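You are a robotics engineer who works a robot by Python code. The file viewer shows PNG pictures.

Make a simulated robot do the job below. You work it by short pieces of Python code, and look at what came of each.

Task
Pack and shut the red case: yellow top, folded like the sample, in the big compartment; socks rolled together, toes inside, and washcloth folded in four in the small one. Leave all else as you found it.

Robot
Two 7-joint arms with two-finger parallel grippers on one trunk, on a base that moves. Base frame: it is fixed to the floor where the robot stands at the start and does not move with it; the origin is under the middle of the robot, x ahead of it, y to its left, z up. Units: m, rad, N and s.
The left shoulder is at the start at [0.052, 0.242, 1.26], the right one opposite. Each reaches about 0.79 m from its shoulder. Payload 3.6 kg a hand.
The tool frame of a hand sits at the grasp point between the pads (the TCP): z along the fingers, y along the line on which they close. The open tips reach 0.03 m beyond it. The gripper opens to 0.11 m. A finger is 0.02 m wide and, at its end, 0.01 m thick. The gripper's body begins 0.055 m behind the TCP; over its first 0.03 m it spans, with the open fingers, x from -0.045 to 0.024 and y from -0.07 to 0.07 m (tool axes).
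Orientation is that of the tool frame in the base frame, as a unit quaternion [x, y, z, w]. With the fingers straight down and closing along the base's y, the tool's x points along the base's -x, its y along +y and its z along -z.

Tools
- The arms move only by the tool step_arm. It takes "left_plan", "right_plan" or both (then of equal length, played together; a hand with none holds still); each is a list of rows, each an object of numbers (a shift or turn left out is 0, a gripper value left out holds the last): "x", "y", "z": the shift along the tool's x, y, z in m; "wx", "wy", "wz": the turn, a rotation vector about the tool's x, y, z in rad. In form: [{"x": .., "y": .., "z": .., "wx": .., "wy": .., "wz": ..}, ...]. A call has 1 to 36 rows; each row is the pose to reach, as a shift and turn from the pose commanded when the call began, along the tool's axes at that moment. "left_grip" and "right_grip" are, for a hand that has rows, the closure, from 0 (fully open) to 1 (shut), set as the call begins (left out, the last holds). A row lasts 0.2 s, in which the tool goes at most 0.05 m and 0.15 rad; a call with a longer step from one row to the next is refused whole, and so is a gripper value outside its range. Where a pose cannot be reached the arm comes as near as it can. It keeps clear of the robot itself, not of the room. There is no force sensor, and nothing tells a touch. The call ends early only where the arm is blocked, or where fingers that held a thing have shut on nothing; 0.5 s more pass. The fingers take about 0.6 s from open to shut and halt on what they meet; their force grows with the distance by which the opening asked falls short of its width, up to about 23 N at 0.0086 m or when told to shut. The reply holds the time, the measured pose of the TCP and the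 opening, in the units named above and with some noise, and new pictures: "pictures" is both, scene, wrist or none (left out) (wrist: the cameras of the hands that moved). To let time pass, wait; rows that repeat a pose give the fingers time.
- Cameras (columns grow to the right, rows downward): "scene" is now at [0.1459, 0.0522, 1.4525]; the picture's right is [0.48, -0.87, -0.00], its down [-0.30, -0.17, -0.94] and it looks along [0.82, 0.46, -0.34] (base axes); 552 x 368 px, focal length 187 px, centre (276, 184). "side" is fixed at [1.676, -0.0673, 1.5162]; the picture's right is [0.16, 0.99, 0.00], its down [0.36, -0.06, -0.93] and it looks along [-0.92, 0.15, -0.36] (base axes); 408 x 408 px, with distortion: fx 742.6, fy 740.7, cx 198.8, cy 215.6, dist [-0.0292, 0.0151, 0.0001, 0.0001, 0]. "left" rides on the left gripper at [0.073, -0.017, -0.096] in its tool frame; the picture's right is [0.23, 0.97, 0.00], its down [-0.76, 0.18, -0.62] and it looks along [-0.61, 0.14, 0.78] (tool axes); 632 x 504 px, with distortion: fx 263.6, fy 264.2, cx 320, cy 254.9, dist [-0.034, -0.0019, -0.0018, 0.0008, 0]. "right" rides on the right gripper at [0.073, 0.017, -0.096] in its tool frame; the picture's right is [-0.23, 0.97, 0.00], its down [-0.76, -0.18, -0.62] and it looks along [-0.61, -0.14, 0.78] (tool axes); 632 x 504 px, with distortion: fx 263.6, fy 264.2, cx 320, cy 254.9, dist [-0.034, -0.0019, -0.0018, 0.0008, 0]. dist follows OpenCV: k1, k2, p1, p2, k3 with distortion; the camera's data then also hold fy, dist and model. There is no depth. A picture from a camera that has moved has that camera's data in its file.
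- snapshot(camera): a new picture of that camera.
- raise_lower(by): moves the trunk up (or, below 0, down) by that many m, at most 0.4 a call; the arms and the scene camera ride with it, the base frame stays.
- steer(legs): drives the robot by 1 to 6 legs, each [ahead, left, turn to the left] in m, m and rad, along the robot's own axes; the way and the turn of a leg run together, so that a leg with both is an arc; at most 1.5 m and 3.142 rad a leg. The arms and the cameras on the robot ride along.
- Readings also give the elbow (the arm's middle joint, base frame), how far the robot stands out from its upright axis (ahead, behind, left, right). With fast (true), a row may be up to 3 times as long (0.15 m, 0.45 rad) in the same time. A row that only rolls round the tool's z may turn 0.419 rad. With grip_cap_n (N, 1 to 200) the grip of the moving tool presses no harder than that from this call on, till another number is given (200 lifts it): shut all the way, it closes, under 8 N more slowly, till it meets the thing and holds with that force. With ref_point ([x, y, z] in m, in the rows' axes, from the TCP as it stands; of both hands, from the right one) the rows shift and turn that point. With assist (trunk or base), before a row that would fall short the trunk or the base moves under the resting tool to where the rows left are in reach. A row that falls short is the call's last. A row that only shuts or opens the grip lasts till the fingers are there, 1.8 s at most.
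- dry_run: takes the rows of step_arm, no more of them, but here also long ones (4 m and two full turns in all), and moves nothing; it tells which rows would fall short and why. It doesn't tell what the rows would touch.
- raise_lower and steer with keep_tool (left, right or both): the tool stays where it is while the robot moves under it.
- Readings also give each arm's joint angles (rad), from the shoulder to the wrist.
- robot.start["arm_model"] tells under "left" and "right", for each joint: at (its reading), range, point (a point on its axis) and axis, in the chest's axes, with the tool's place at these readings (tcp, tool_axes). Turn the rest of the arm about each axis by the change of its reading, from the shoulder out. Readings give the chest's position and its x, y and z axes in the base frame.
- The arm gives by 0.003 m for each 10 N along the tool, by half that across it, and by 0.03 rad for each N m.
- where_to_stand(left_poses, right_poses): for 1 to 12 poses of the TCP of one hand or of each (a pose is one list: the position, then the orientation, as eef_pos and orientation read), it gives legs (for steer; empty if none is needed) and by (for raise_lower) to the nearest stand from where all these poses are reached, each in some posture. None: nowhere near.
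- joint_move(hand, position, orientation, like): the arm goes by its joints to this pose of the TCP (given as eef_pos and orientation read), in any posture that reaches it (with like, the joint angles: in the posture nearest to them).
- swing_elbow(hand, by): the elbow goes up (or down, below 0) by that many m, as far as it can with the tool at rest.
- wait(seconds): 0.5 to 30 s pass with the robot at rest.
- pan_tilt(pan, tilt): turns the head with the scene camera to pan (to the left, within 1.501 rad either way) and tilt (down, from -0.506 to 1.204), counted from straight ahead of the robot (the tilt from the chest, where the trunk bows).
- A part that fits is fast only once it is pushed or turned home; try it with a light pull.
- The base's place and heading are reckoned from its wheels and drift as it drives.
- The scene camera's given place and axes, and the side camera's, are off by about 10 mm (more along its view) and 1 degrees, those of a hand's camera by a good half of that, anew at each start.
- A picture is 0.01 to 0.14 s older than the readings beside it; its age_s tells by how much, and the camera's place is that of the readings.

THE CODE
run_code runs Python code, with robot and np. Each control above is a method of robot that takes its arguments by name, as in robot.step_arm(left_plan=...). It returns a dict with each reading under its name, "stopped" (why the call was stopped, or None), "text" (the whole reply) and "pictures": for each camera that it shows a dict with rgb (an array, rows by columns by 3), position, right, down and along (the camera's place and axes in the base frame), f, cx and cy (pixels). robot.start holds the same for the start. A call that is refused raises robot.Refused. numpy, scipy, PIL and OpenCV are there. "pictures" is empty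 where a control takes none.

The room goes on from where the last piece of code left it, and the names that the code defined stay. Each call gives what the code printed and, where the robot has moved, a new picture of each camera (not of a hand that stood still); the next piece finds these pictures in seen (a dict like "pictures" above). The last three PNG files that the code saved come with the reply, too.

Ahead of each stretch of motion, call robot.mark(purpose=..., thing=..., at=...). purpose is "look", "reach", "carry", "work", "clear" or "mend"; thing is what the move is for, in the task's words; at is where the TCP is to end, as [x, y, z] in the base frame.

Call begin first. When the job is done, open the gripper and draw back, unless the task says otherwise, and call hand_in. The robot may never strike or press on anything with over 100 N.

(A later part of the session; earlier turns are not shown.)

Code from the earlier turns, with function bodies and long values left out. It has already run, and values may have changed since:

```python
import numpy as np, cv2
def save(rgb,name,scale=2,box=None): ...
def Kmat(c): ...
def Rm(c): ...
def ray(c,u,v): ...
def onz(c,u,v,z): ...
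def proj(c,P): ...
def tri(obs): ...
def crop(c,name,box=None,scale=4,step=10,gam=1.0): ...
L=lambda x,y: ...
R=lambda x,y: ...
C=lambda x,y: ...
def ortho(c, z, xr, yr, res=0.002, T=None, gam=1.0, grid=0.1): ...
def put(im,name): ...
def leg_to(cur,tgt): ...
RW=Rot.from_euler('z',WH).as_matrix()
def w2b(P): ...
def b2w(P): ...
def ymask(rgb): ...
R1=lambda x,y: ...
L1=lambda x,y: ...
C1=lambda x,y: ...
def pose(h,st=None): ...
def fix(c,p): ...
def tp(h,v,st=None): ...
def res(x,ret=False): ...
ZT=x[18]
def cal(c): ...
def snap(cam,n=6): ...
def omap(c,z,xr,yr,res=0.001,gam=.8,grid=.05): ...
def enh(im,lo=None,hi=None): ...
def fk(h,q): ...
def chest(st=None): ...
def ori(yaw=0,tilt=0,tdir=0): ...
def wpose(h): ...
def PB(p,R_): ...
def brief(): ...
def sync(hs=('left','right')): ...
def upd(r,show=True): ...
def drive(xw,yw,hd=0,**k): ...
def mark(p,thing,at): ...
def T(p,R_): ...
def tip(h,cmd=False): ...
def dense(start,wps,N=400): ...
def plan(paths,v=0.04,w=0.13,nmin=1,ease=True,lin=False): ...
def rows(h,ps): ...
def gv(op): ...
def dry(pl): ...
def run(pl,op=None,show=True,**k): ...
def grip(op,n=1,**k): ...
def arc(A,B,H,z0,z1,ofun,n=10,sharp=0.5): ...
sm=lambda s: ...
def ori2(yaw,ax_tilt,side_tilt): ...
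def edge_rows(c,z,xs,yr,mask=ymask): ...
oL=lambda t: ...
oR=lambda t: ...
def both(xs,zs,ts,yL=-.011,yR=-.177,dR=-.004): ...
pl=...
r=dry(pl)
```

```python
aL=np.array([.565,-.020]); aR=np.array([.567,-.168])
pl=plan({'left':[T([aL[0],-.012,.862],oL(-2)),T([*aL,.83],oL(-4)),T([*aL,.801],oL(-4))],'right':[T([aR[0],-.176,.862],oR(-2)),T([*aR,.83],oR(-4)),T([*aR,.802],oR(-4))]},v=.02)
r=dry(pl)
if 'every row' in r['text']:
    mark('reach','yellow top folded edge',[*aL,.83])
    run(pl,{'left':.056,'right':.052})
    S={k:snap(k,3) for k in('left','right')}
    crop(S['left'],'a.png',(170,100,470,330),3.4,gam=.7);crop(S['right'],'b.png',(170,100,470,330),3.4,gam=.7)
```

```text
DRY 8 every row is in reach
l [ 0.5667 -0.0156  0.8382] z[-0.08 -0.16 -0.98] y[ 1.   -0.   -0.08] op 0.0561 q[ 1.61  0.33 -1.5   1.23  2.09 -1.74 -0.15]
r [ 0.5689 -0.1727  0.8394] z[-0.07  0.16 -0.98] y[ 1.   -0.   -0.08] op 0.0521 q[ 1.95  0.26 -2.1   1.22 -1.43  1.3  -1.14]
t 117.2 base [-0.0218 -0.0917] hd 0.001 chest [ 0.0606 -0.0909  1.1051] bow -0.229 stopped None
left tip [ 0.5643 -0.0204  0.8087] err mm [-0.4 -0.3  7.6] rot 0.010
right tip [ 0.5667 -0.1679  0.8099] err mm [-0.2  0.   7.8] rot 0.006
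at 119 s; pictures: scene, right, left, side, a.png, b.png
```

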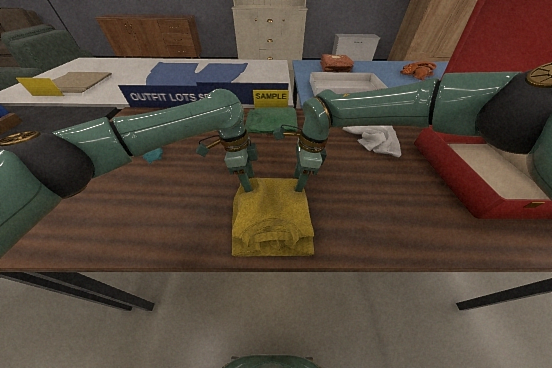

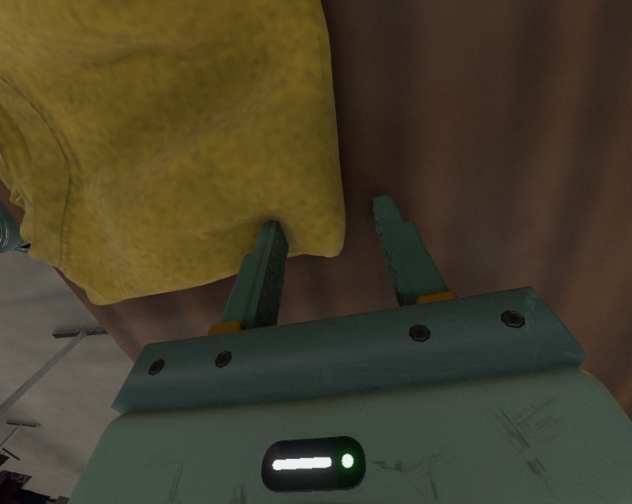

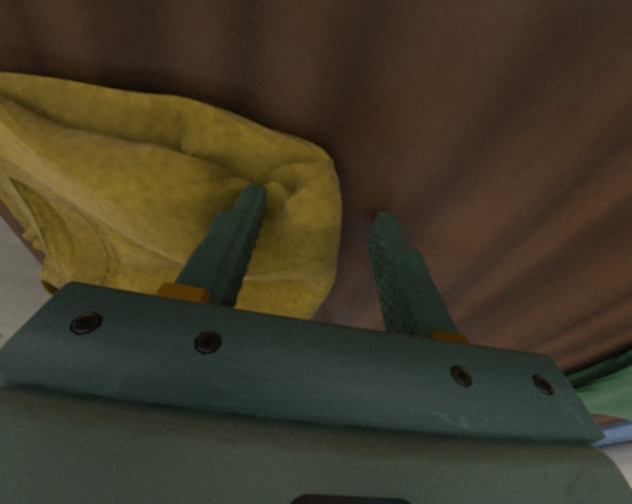

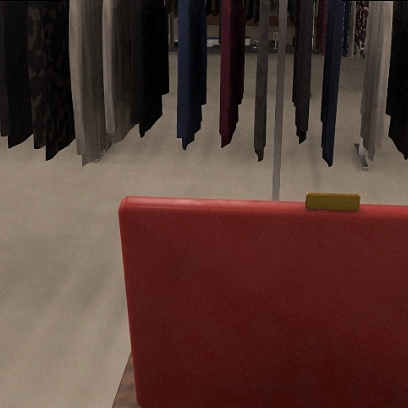

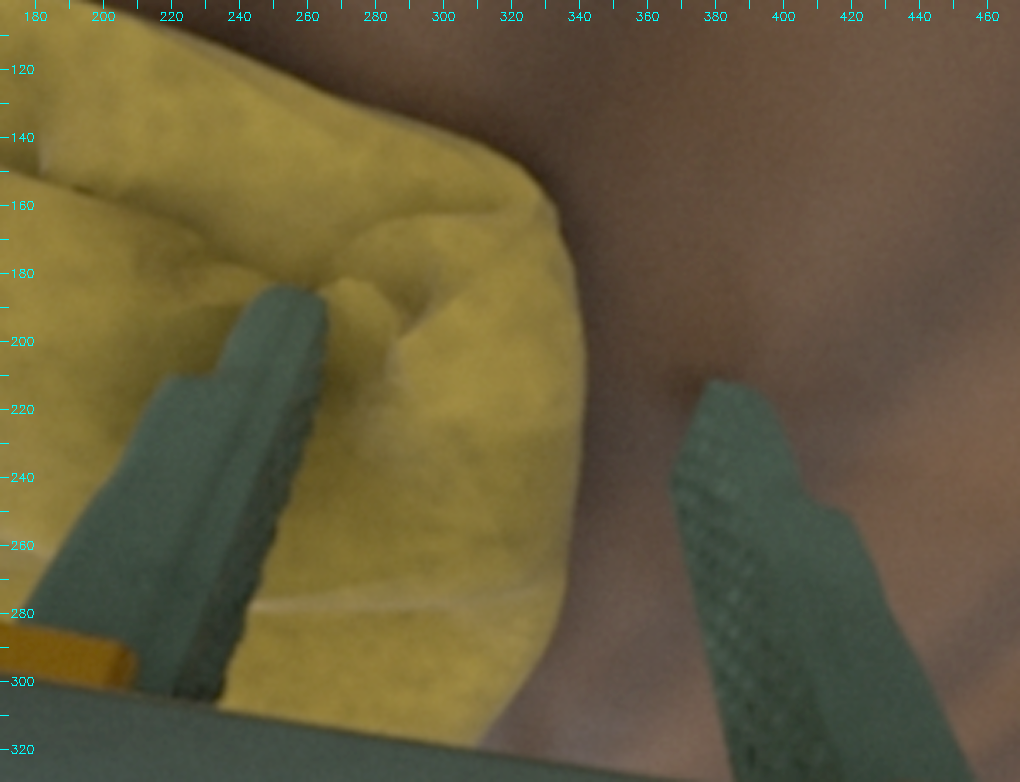

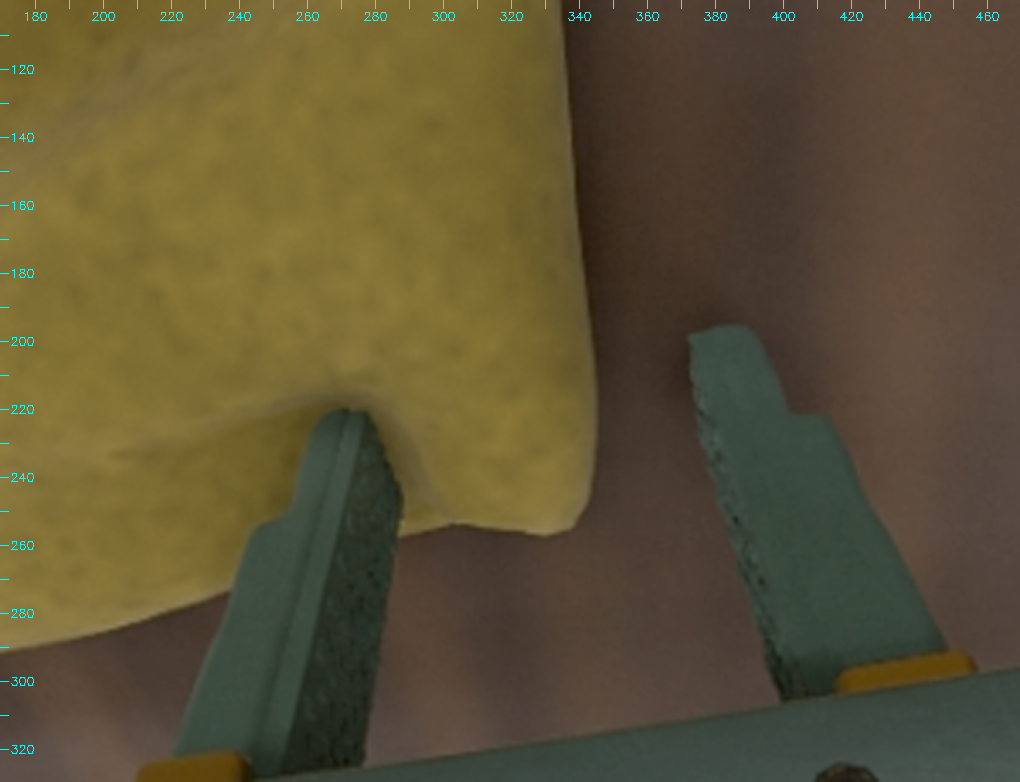

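```python
mark('carry','yellow top',[*aL,.835])
run(plan({'left':[T([*aL,.8045],oL(-9))],'right':[T([*aR,.805],oR(-9))]}),show=False)
grip({'left':0,'right':0},3)
S={k:snap(k,3) for k in('left','right')}
crop(S['left'],'a.png',(170,100,470,330),3.4,gam=.7);crop(S['right'],'b.png',(170,100,470,330),3.4,gam=.7)
```

```text
l [ 0.5691 -0.0157  0.8398] z[-0.16 -0.17 -0.97] y[ 0.99 -0.   -0.16] op 0.0120 q[ 1.62  0.28 -1.49  1.11  2.2  -1.81 -0.18]
r [ 0.5706 -0.1723  0.841 ] z[-0.16  0.16 -0.97] y[ 0.99  0.   -0.16] op 0.0130 q[ 1.92  0.22 -2.1   1.1  -1.38  1.41 -1.27]
t 120.9 base [-0.0218 -0.0916] hd 0.001 chest [ 0.0605 -0.0906  1.1044] bow -0.230 stopped None
left tip [ 0.5643 -0.0207  0.8106] err mm [-0.6 -0.4  6. ] rot 0.012
right tip [ 0.5659 -0.1674  0.8118] err mm [-1.   0.4  6.7] rot 0.010
at 123 s; pictures: scene, right, left, side, a.png, b.png
```

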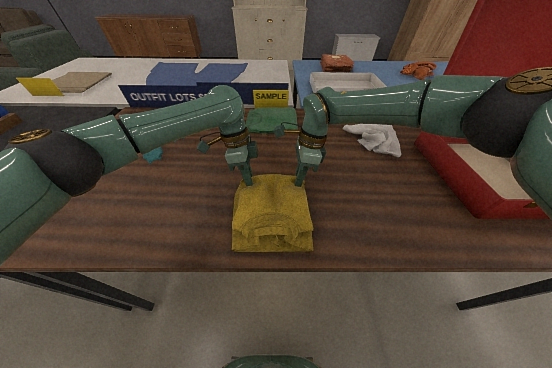

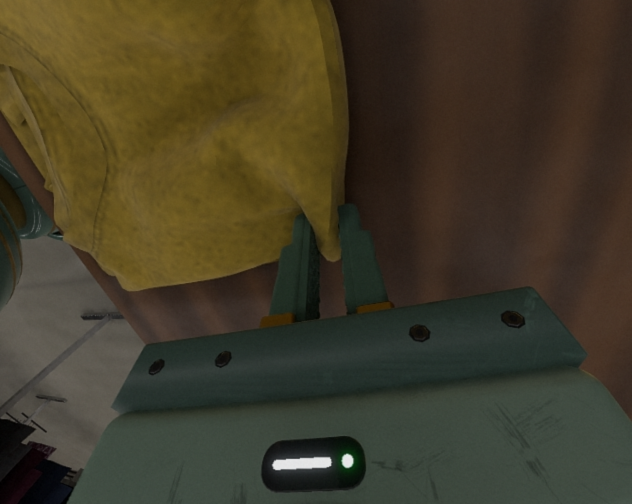

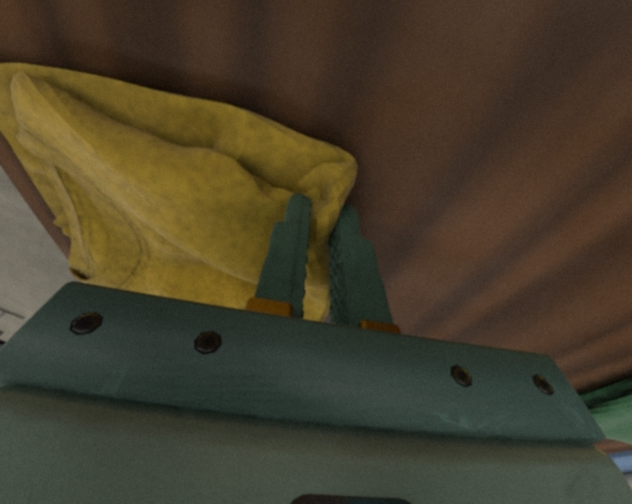

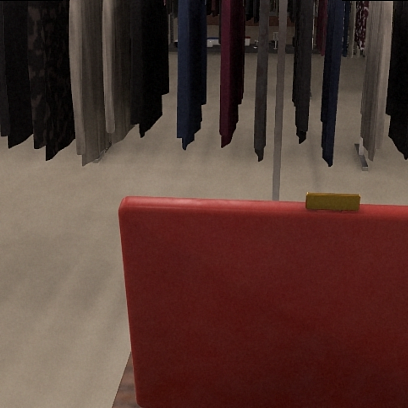

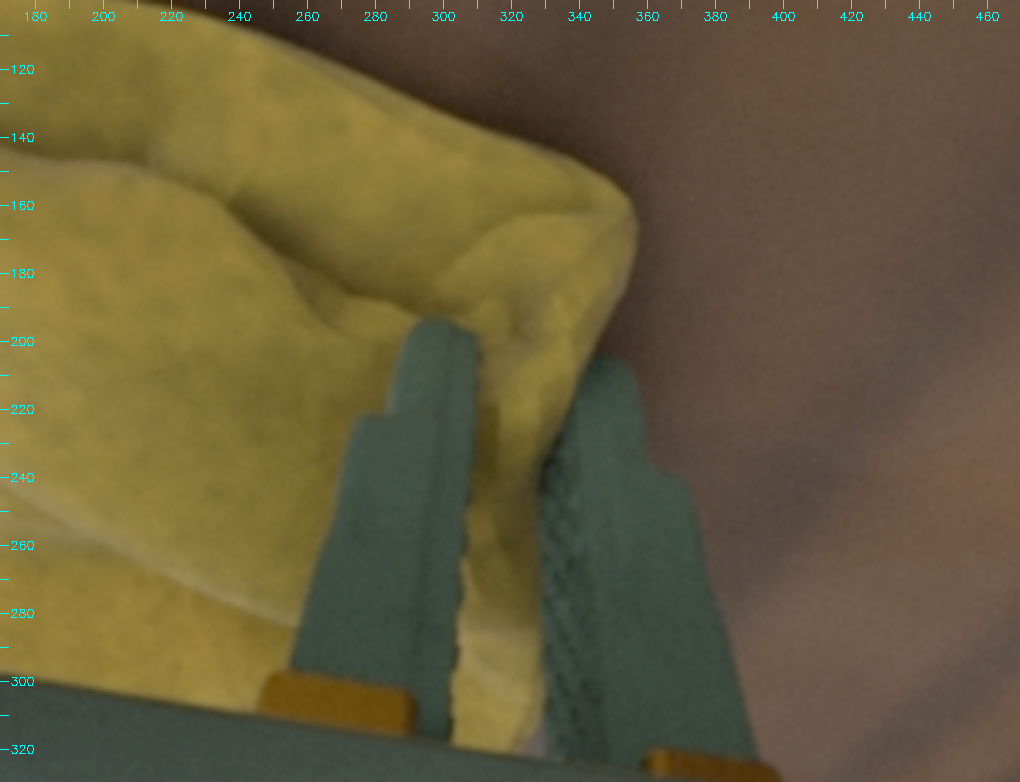

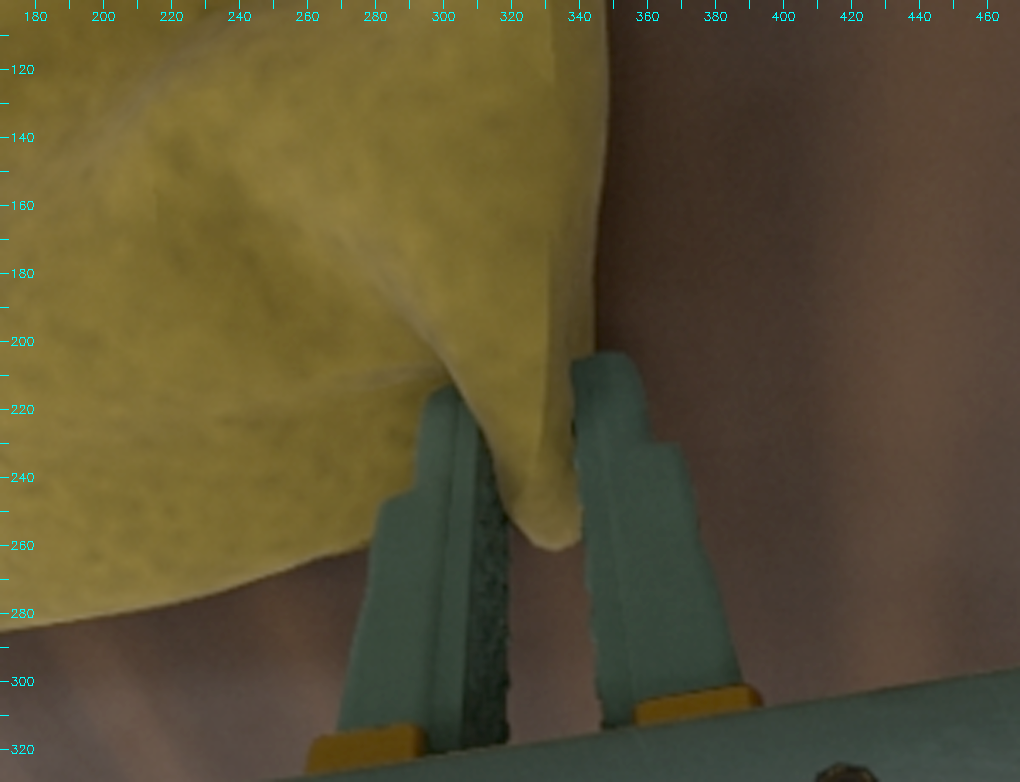

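```python
pl=plan(both([.56,.535,.50,.50],[.85,.93,1.02,1.105],[-7,-3,0,0],yL=-.020,yR=-.168,dR=.001),v=.028)
r=dry(pl)
if 'every row' in r['text']:
    mark('carry','yellow top',[.70,-.70,.86])
    run(pl)
    S={k:snap(k,4) for k in('left','right','scene')}
    crop(S['scene'],'a.png',(180,60,370,260),5,gam=.7)
```

```text
DRY 13 every row is in reach
l [ 0.501  -0.0154  1.1343] z[-0.   -0.15 -0.99] y[ 1.    0.01 -0.  ] op 0.0105 q[ 2.25  0.4  -1.5   1.42  2.77 -2.14  0.29]
r [ 0.5016 -0.1727  1.1347] z[ 0.    0.16 -0.99] y[1. 0. 0.] op 0.0109 q[ 2.57  0.36 -2.    1.42 -1.31  1.76 -1.21]
t 127.1 base [-0.0218 -0.0917] hd 0.001 chest [ 0.0635 -0.0909  1.1033] bow -0.233 stopped None
left tip [ 0.5009 -0.02    1.1047] err mm [ 1.  -0.1 -0.3] rot 0.007
right tip [ 0.5016 -0.1679  1.1051] err mm [0.6 0.  0.1] rot 0.003
at 129 s; pictures: scene, right, left, side, a.png
```

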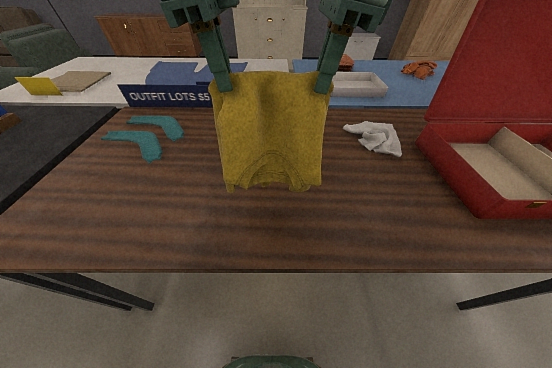

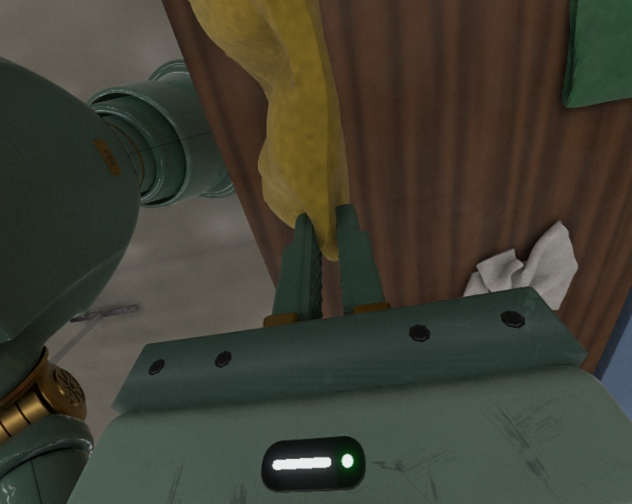

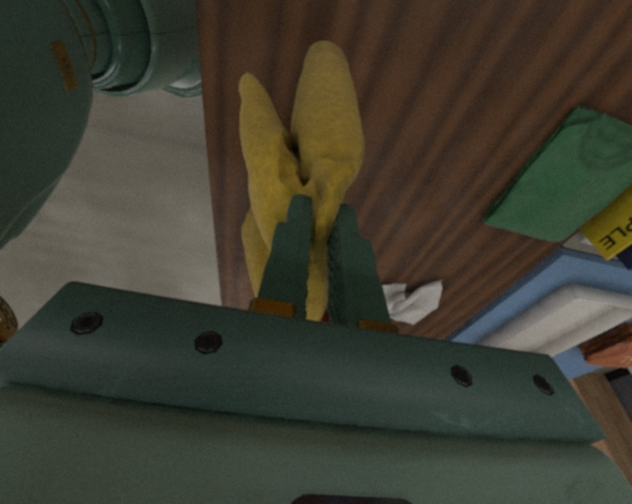

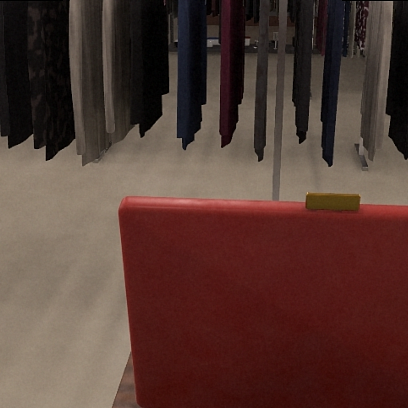

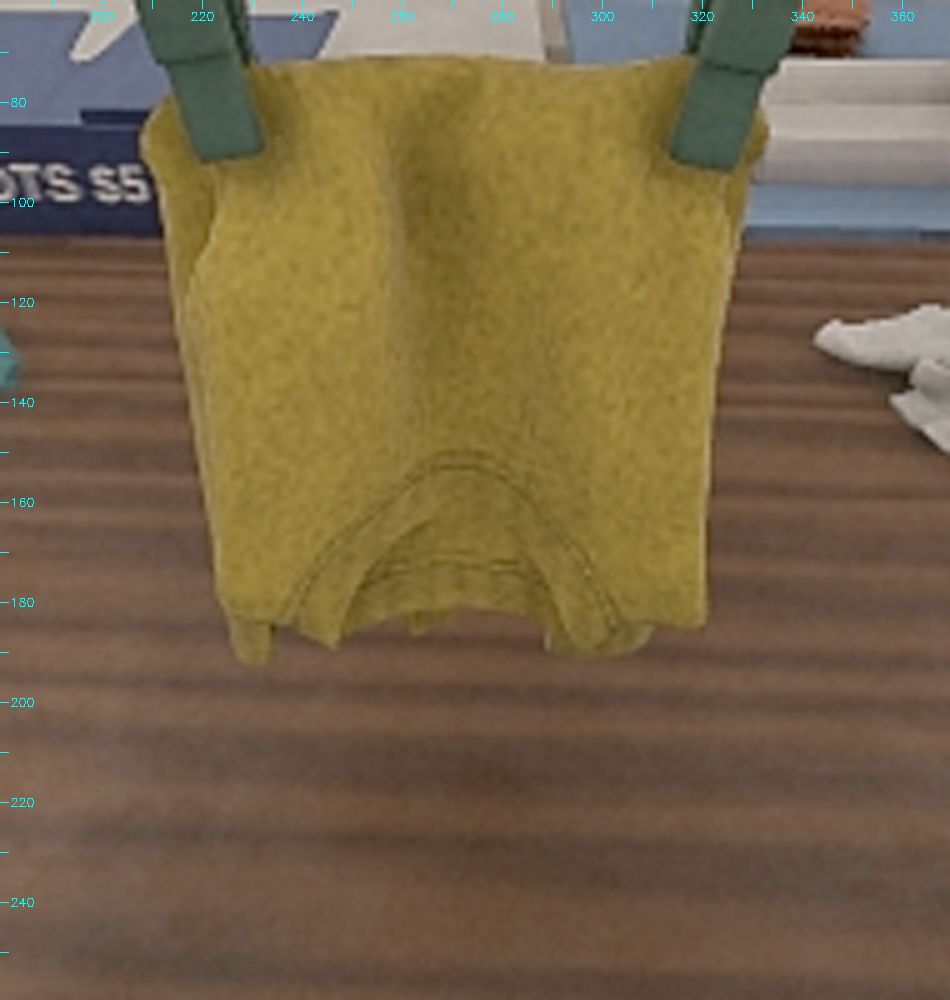

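```python
def onx(c,u,v,xw):
    c=cal(c); p=b2w(c['position']); d=ray(c,u,v)@RW; return p+d*(xw-p[0])/d[0]
lo=[onx(S['scene'],230,192,x_) for x_ in(.48,.51,.54)]; print(lo)
if lo[1][2]>.885:
    drive(0.05,-0.767)
    S={k:snap(k,4) for k in('left','right','scene')}
    put(omap(S['scene'],.873,(0.35,.9),(-1.2,-0.55),0.0008),'a.png')
```

```text
[array([0.48  , 0.0093, 0.8681]), array([0.51  , 0.0206, 0.8309]), array([0.54  , 0.0319, 0.7937])]
at 129 s; pictures: none, as the robot has not moved
```

```python
print(b2w(cal(S['scene'])['position']))
def triw(obs):
    P,e=tri([(cal(c),u,v) for c,u,v in obs]); return b2w(P),e
print(triw([(S['scene'],224,182),(S['left'],245,73)]))
print(triw([(S['scene'],228,191),(S['left'],325,41)]))
print(onx(S['scene'],225,91,.489),onx(S['scene'],320,93,.489))
crop(S['left'],'a.png',(200,20,420,330),3.4,gam=.7)
```

```text
[ 0.1943 -0.0988  1.2224]
(array([ 0.4281, -0.0038,  0.9618]), [array([-0.2,  0.1]), array([0.3, 0.7])])
(array([0.4872, 0.0174, 0.8623]), [array([-0.4,  0.2]), array([0.3, 1.2])])
[ 0.489  -0.0226  1.1018] [ 0.489  -0.168   1.1001]
at 129 s; pictures: a.png
```

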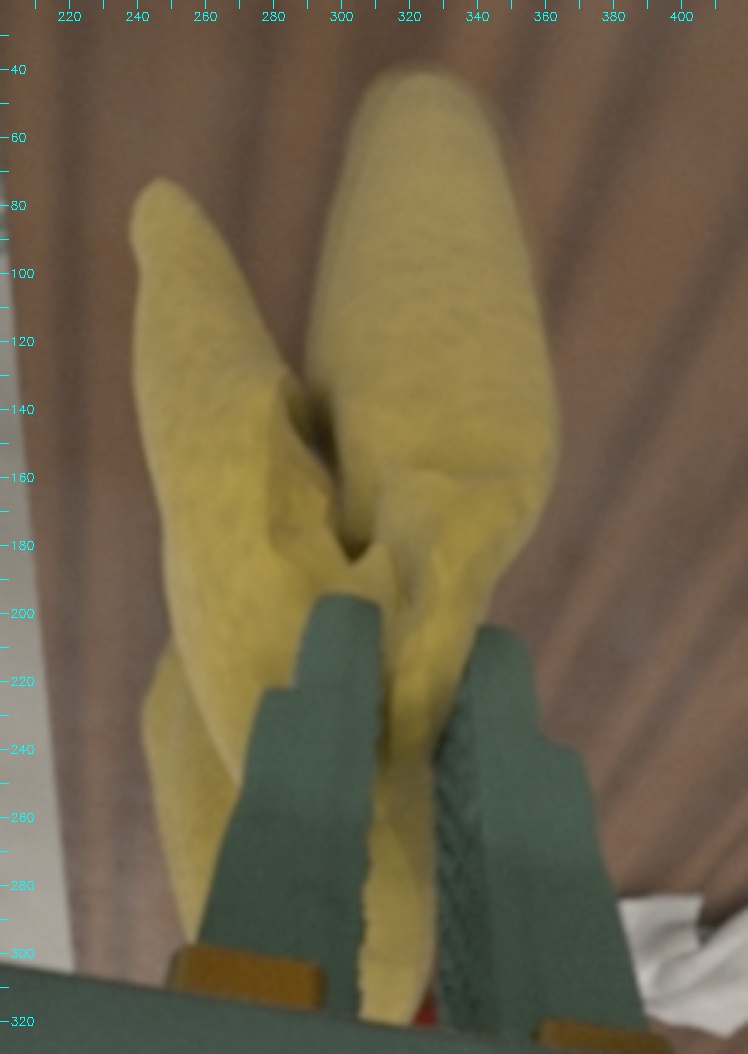

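```python
run(plan(both([.50],[1.145],[0],yL=-.020,yR=-.168,dR=.001),v=.02),show=False)
drive(0.05,-0.767)
S={k:snap(k,4) for k in('left','right','scene')}
put(omap(S['scene'],.873,(0.35,.9),(-1.2,-0.55),0.0008),'a.png')
```

```text
l [ 0.5628 -0.6986  1.1706] z[-0.   -0.16 -0.99] y[ 1.   -0.01  0.  ] op 0.0105 q[ 2.27  0.36 -1.41  1.31  2.86 -2.31  0.38]
r [ 0.559  -0.857   1.1746] z[ 0.    0.16 -0.99] y[ 1.   -0.01  0.  ] op 0.0109 q[ 2.62  0.32 -2.    1.31 -1.31  1.89 -1.31]
t 134.7 base [ 0.0392 -0.7637] hd -0.025 chest [ 0.1232 -0.7672  1.1022] bow -0.234 stopped None
at 137 s; pictures: scene, right, left, side, a.png
```

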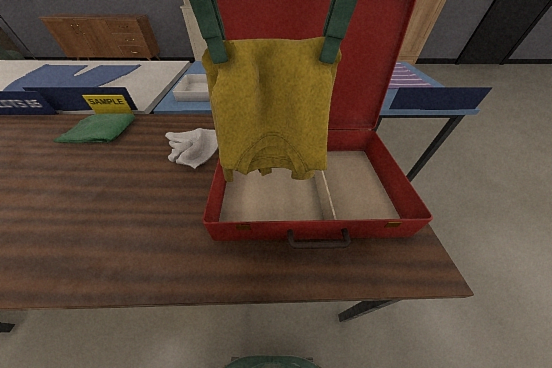

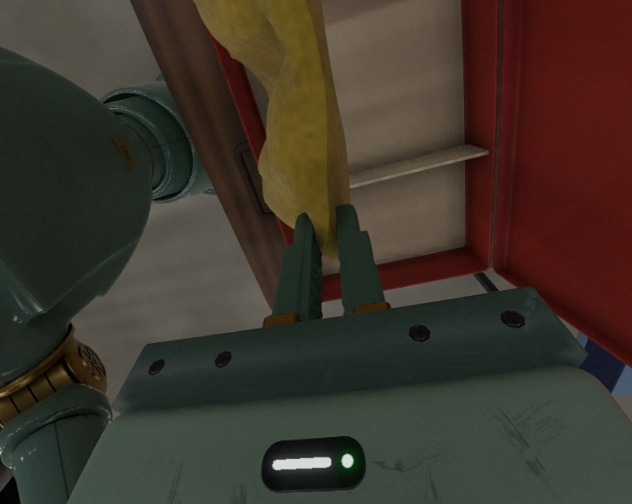

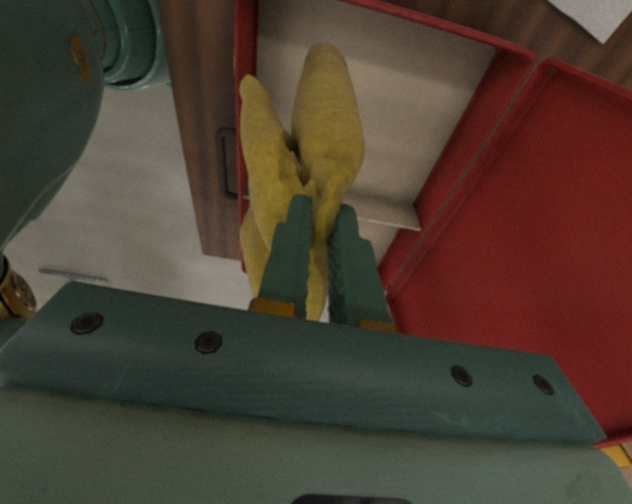

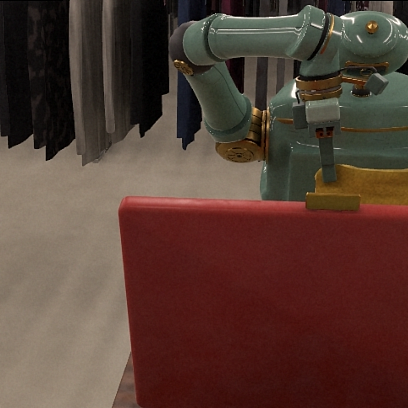

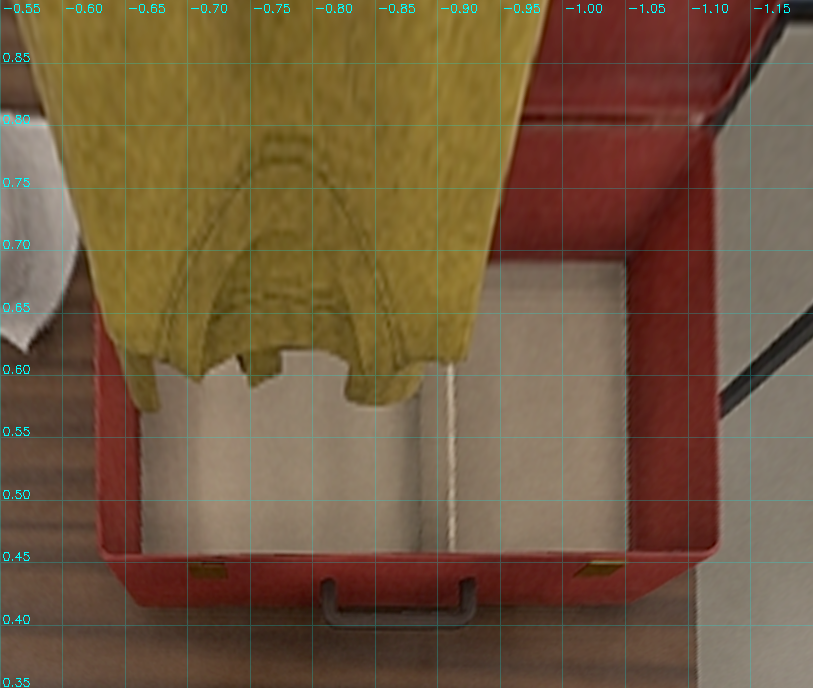

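```python
yL,yR=-.702,-.850
pl=plan(both([.545,.538,.56,.60],[1.09,1.045,1.012,.98],[0,0,0,0],yL=yL,yR=yR,dR=0),v=.024)
r=dry(pl)
if 'every row' in r['text']:
    mark('carry','yellow top',[.72,yL,.85])
    run(pl)
    S={k:snap(k,4) for k in('left','right','scene')}
    crop(S['scene'],'a.png',(190,100,370,260),6,gam=.7)
```

```text
DRY 10 every row is in reach
l [ 0.5993 -0.6976  1.0099] z[ 0.   -0.16 -0.99] y[1. 0. 0.] op 0.0105 q[ 1.89  0.41 -1.37  1.47  2.39 -2.05  0.23]
r [ 0.5993 -0.8547  1.0089] z[ 0.    0.16 -0.99] y[1. 0. 0.] op 0.0109 q[ 2.33  0.34 -2.05  1.45 -1.37  1.49 -1.12]
t 139.2 base [ 0.0391 -0.7637] hd -0.025 chest [ 0.123  -0.7674  1.102 ] bow -0.234 stopped None
left tip [ 0.5993 -0.7024  0.9803] err mm [-0.7 -0.3  0.3] rot 0.004
right tip [ 0.5994 -0.85    0.9793] err mm [-0.7 -0.  -0.7] rot 0.004
at 140 s; pictures: scene, right, left, side, a.png
```

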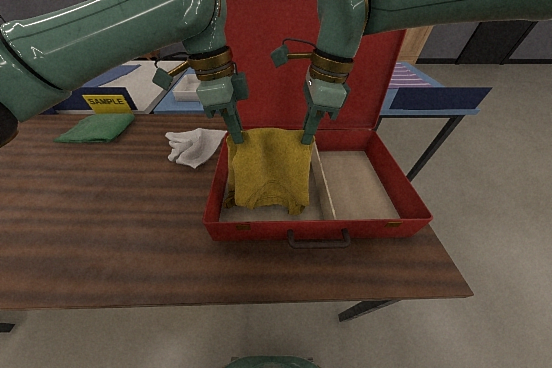

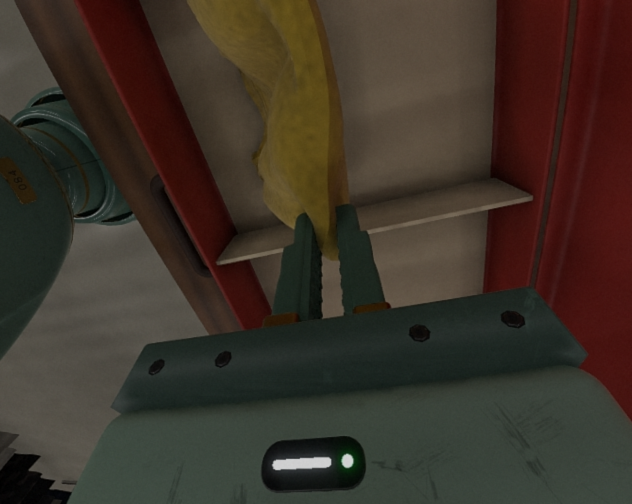

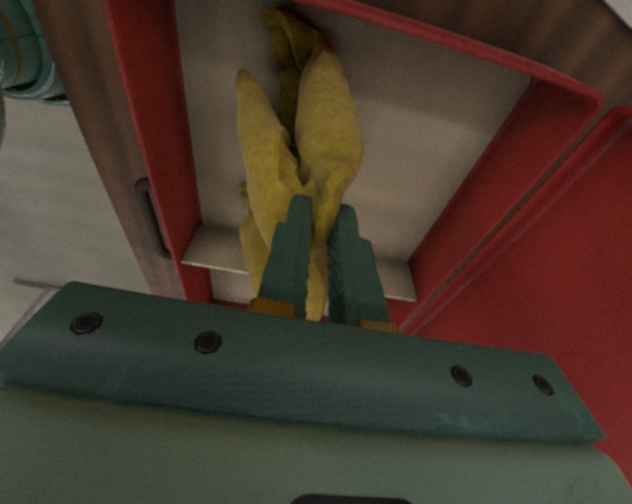

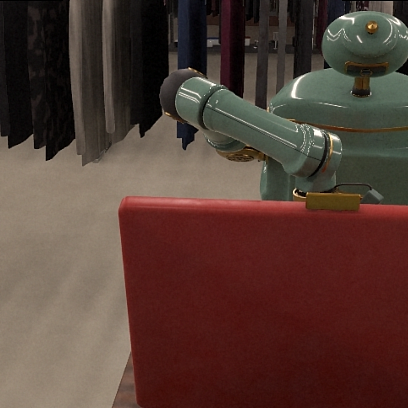

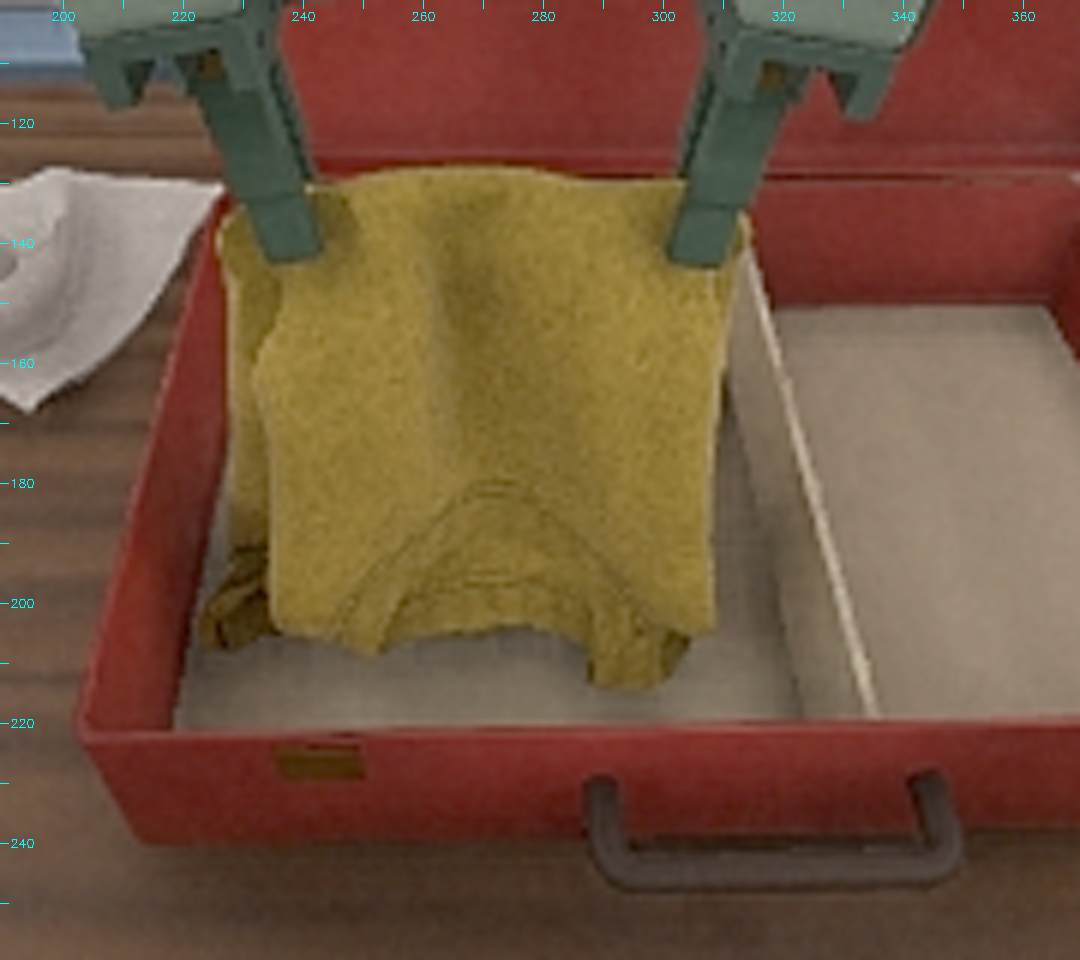

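```python
pl=plan(both([.655,.705,.735,.742],[.94,.89,.845,.822],[2,4,6,6],yL=yL-.003,yR=yR-.003,dR=0),v=.022)
r=dry(pl)
if 'every row' in r['text']:
    run(pl)
    S={k:snap(k,4) for k in('left','right','scene')}
    crop(S['scene'],'a.png',(190,100,370,260),6,gam=.7)
```

```text
DRY 11 every row is in reach
l [ 0.738  -0.7007  0.8535] z[ 0.11 -0.16 -0.98] y[ 0.99 -0.    0.11] op 0.0105 q[ 1.62  0.03 -1.27  0.57  1.82 -1.68 -0.55]
r [ 0.7382 -0.8582  0.8532] z[ 0.1   0.16 -0.98] y[0.99 0.   0.1 ] op 0.0107 q[ 1.82 -0.04 -2.08  0.45 -1.4   1.43 -1.61]
t 142.7 base [ 0.0392 -0.7637] hd -0.025 chest [ 0.1221 -0.7675  1.1022] bow -0.234 stopped None
left tip [ 0.7411 -0.7054  0.824 ] err mm [-1.  -0.4  2. ] rot 0.003
right tip [ 0.7412 -0.8534  0.8237] err mm [-0.7 -0.5  1.7] rot 0.004
at 146 s; pictures: scene, right, left, side, a.png
```

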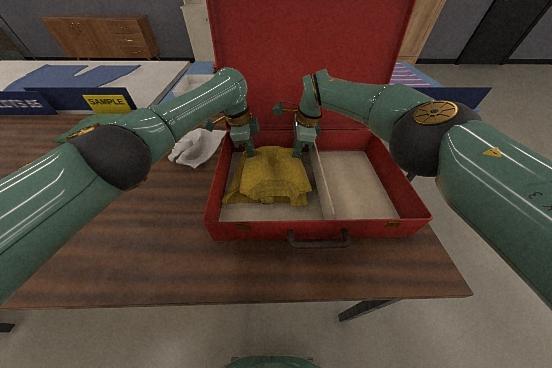

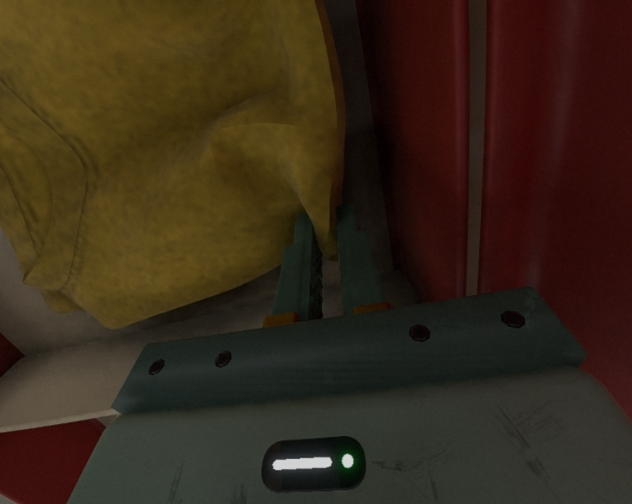

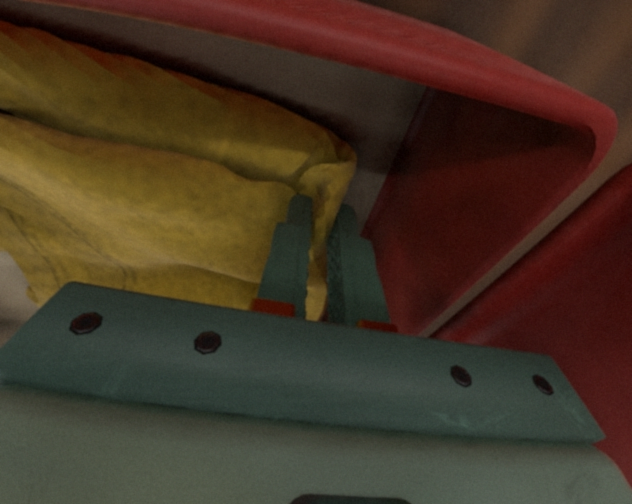

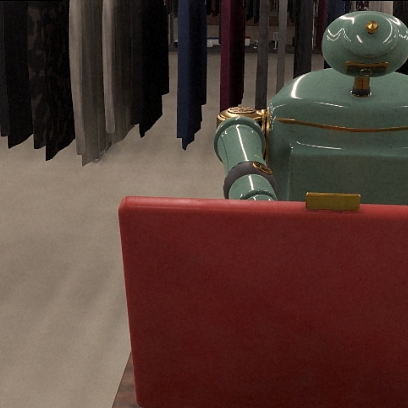

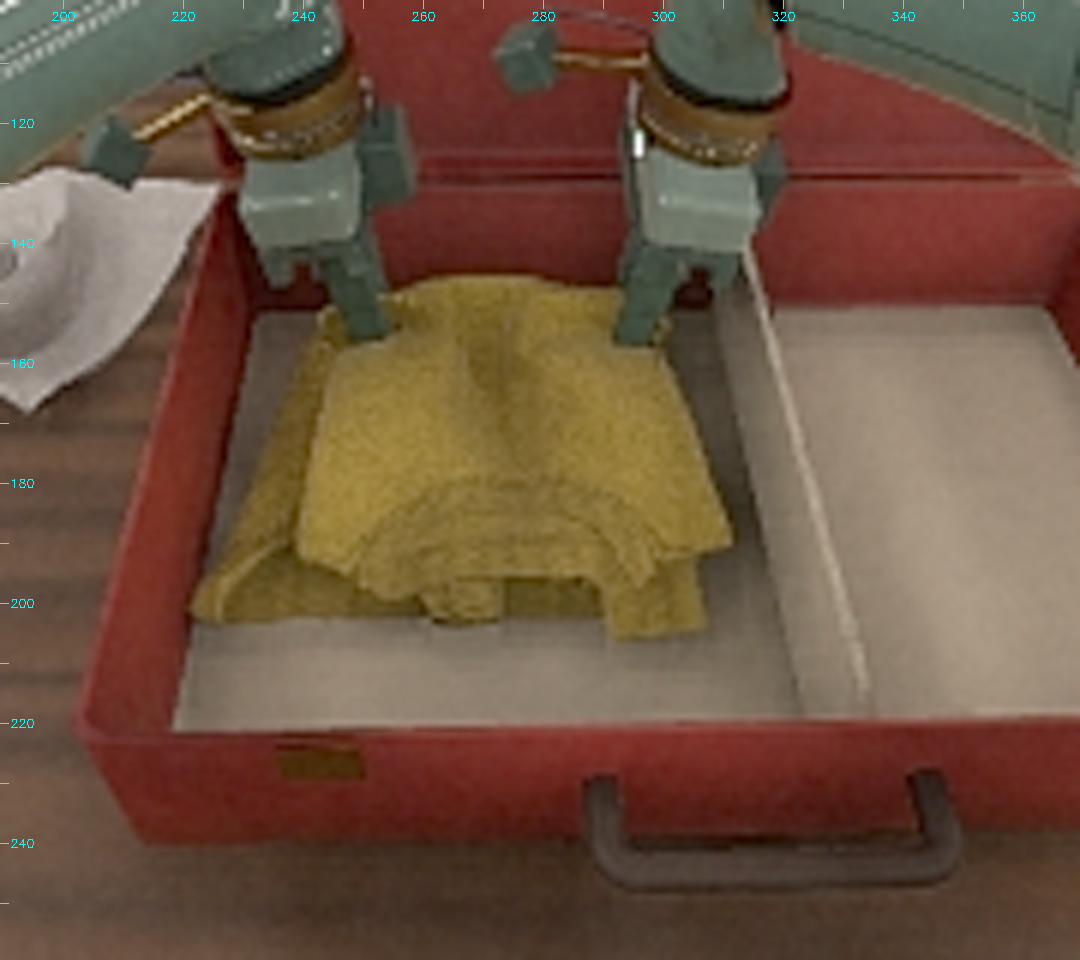

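```python
mark('clear','yellow top',[.60,-.68,.96])
grip({'left':.028,'right':.028},1,show=False)
pl=plan({'left':[T([.744,-.705,.845],oL(8)),T([.73,-.703,.885],oL(10)),T([.66,-.69,.93],oL(8)),T([.585,-.68,.93],oL(0))],
         'right':[T([.744,-.853,.845],oR(8)),T([.73,-.858,.885],oR(10)),T([.67,-.90,.95],oR(8)),T([.57,-.96,1.0],oR(0))]},v=.035)
r=dry(pl)
if 'every row' in r['text']:
    run(pl)
    S={k:snap(k,6) for k in('left','right','scene')}
    crop(S['scene'],'a.png',(190,100,370,260),6,gam=.7)
    put(np.hstack([omap(S['left'],.82,(0.45,.82),(-0.93,-0.6),0.0005,gam=.7,grid=.02),omap(S['right'],.82,(0.45,.82),(-0.93,-0.6),0.0005,gam=.7,grid=.02)]),'b.png')
```

```text
DRY 10 every row is in reach
l [ 0.5843 -0.6759  0.9601] z[ 0.   -0.15 -0.99] y[ 1. -0.  0.] op 0.0275 q[ 1.75  0.51 -1.35  1.62  2.26 -2.    0.22]
r [ 0.569  -0.9646  1.029 ] z[ 0.    0.16 -0.99] y[ 1. -0.  0.] op 0.0277 q[ 2.45  0.65 -2.12  1.66 -1.43  1.56 -1.24]
t 154.0 base [ 0.0392 -0.7637] hd -0.025 chest [ 0.1219 -0.7674  1.1049] bow -0.231 stopped None
left tip [ 0.5844 -0.6805  0.9305] err mm [-0.7 -0.6  0.5] rot 0.004
right tip [ 0.569  -0.9599  0.9994] err mm [-1.   0.1 -0.6] rot 0.003
at 154 s; pictures: scene, right, left, side, a.png, b.png
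```

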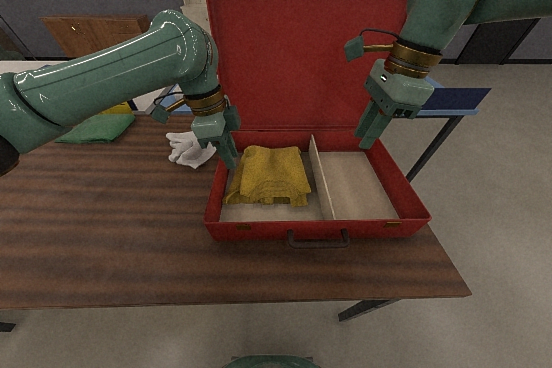

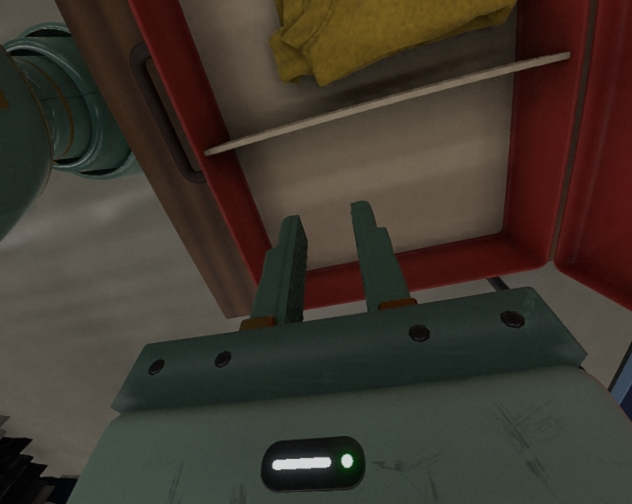

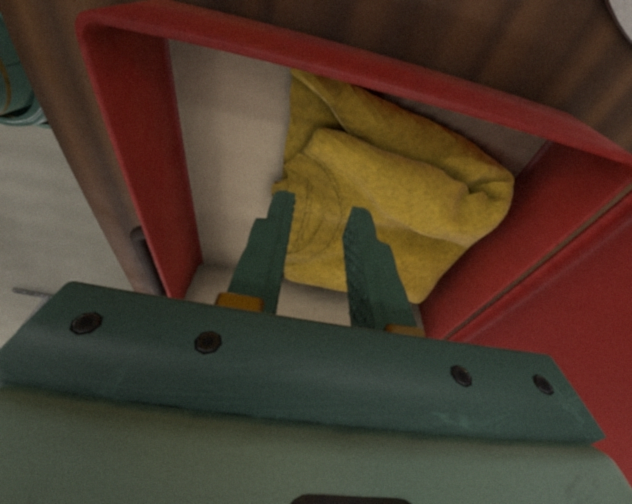

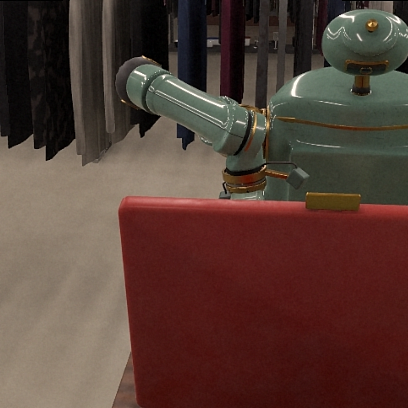

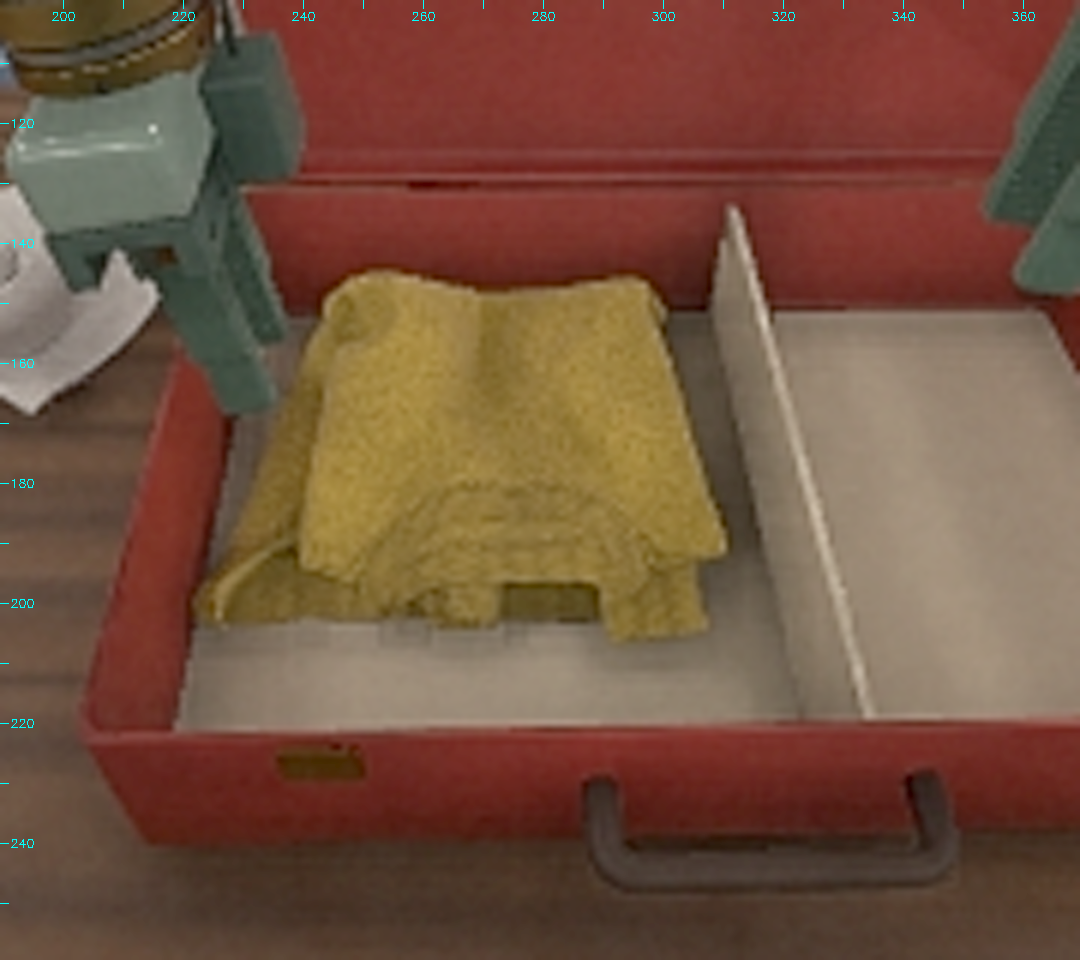

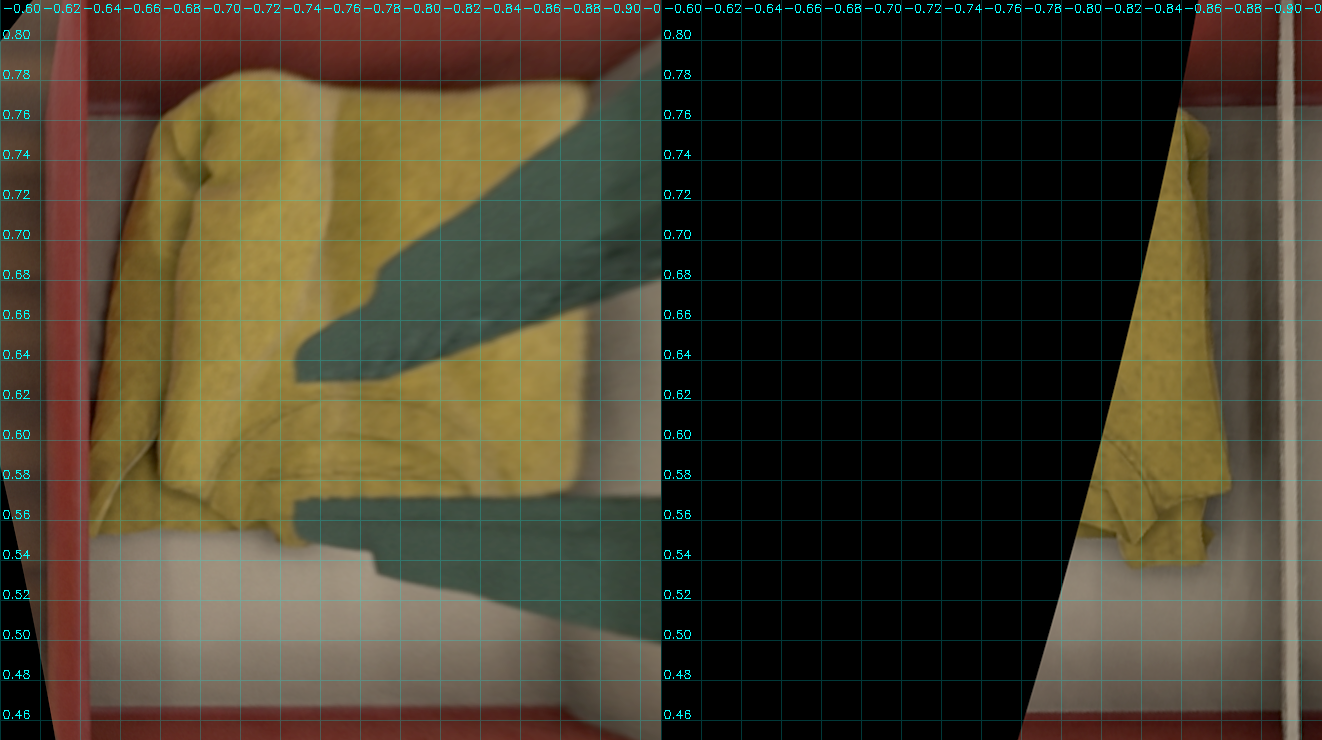

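```python
S7={k:snap(k,14) for k in('left','scene')}
crop(S7['left'],'a.png',(265,55,425,215),6.5,10,gam=.65)
crop(S7['scene'],'b.png',(215,165,275,215),16,5,gam=.7)
```

```text
at 154 s; pictures: a.png, b.png
```

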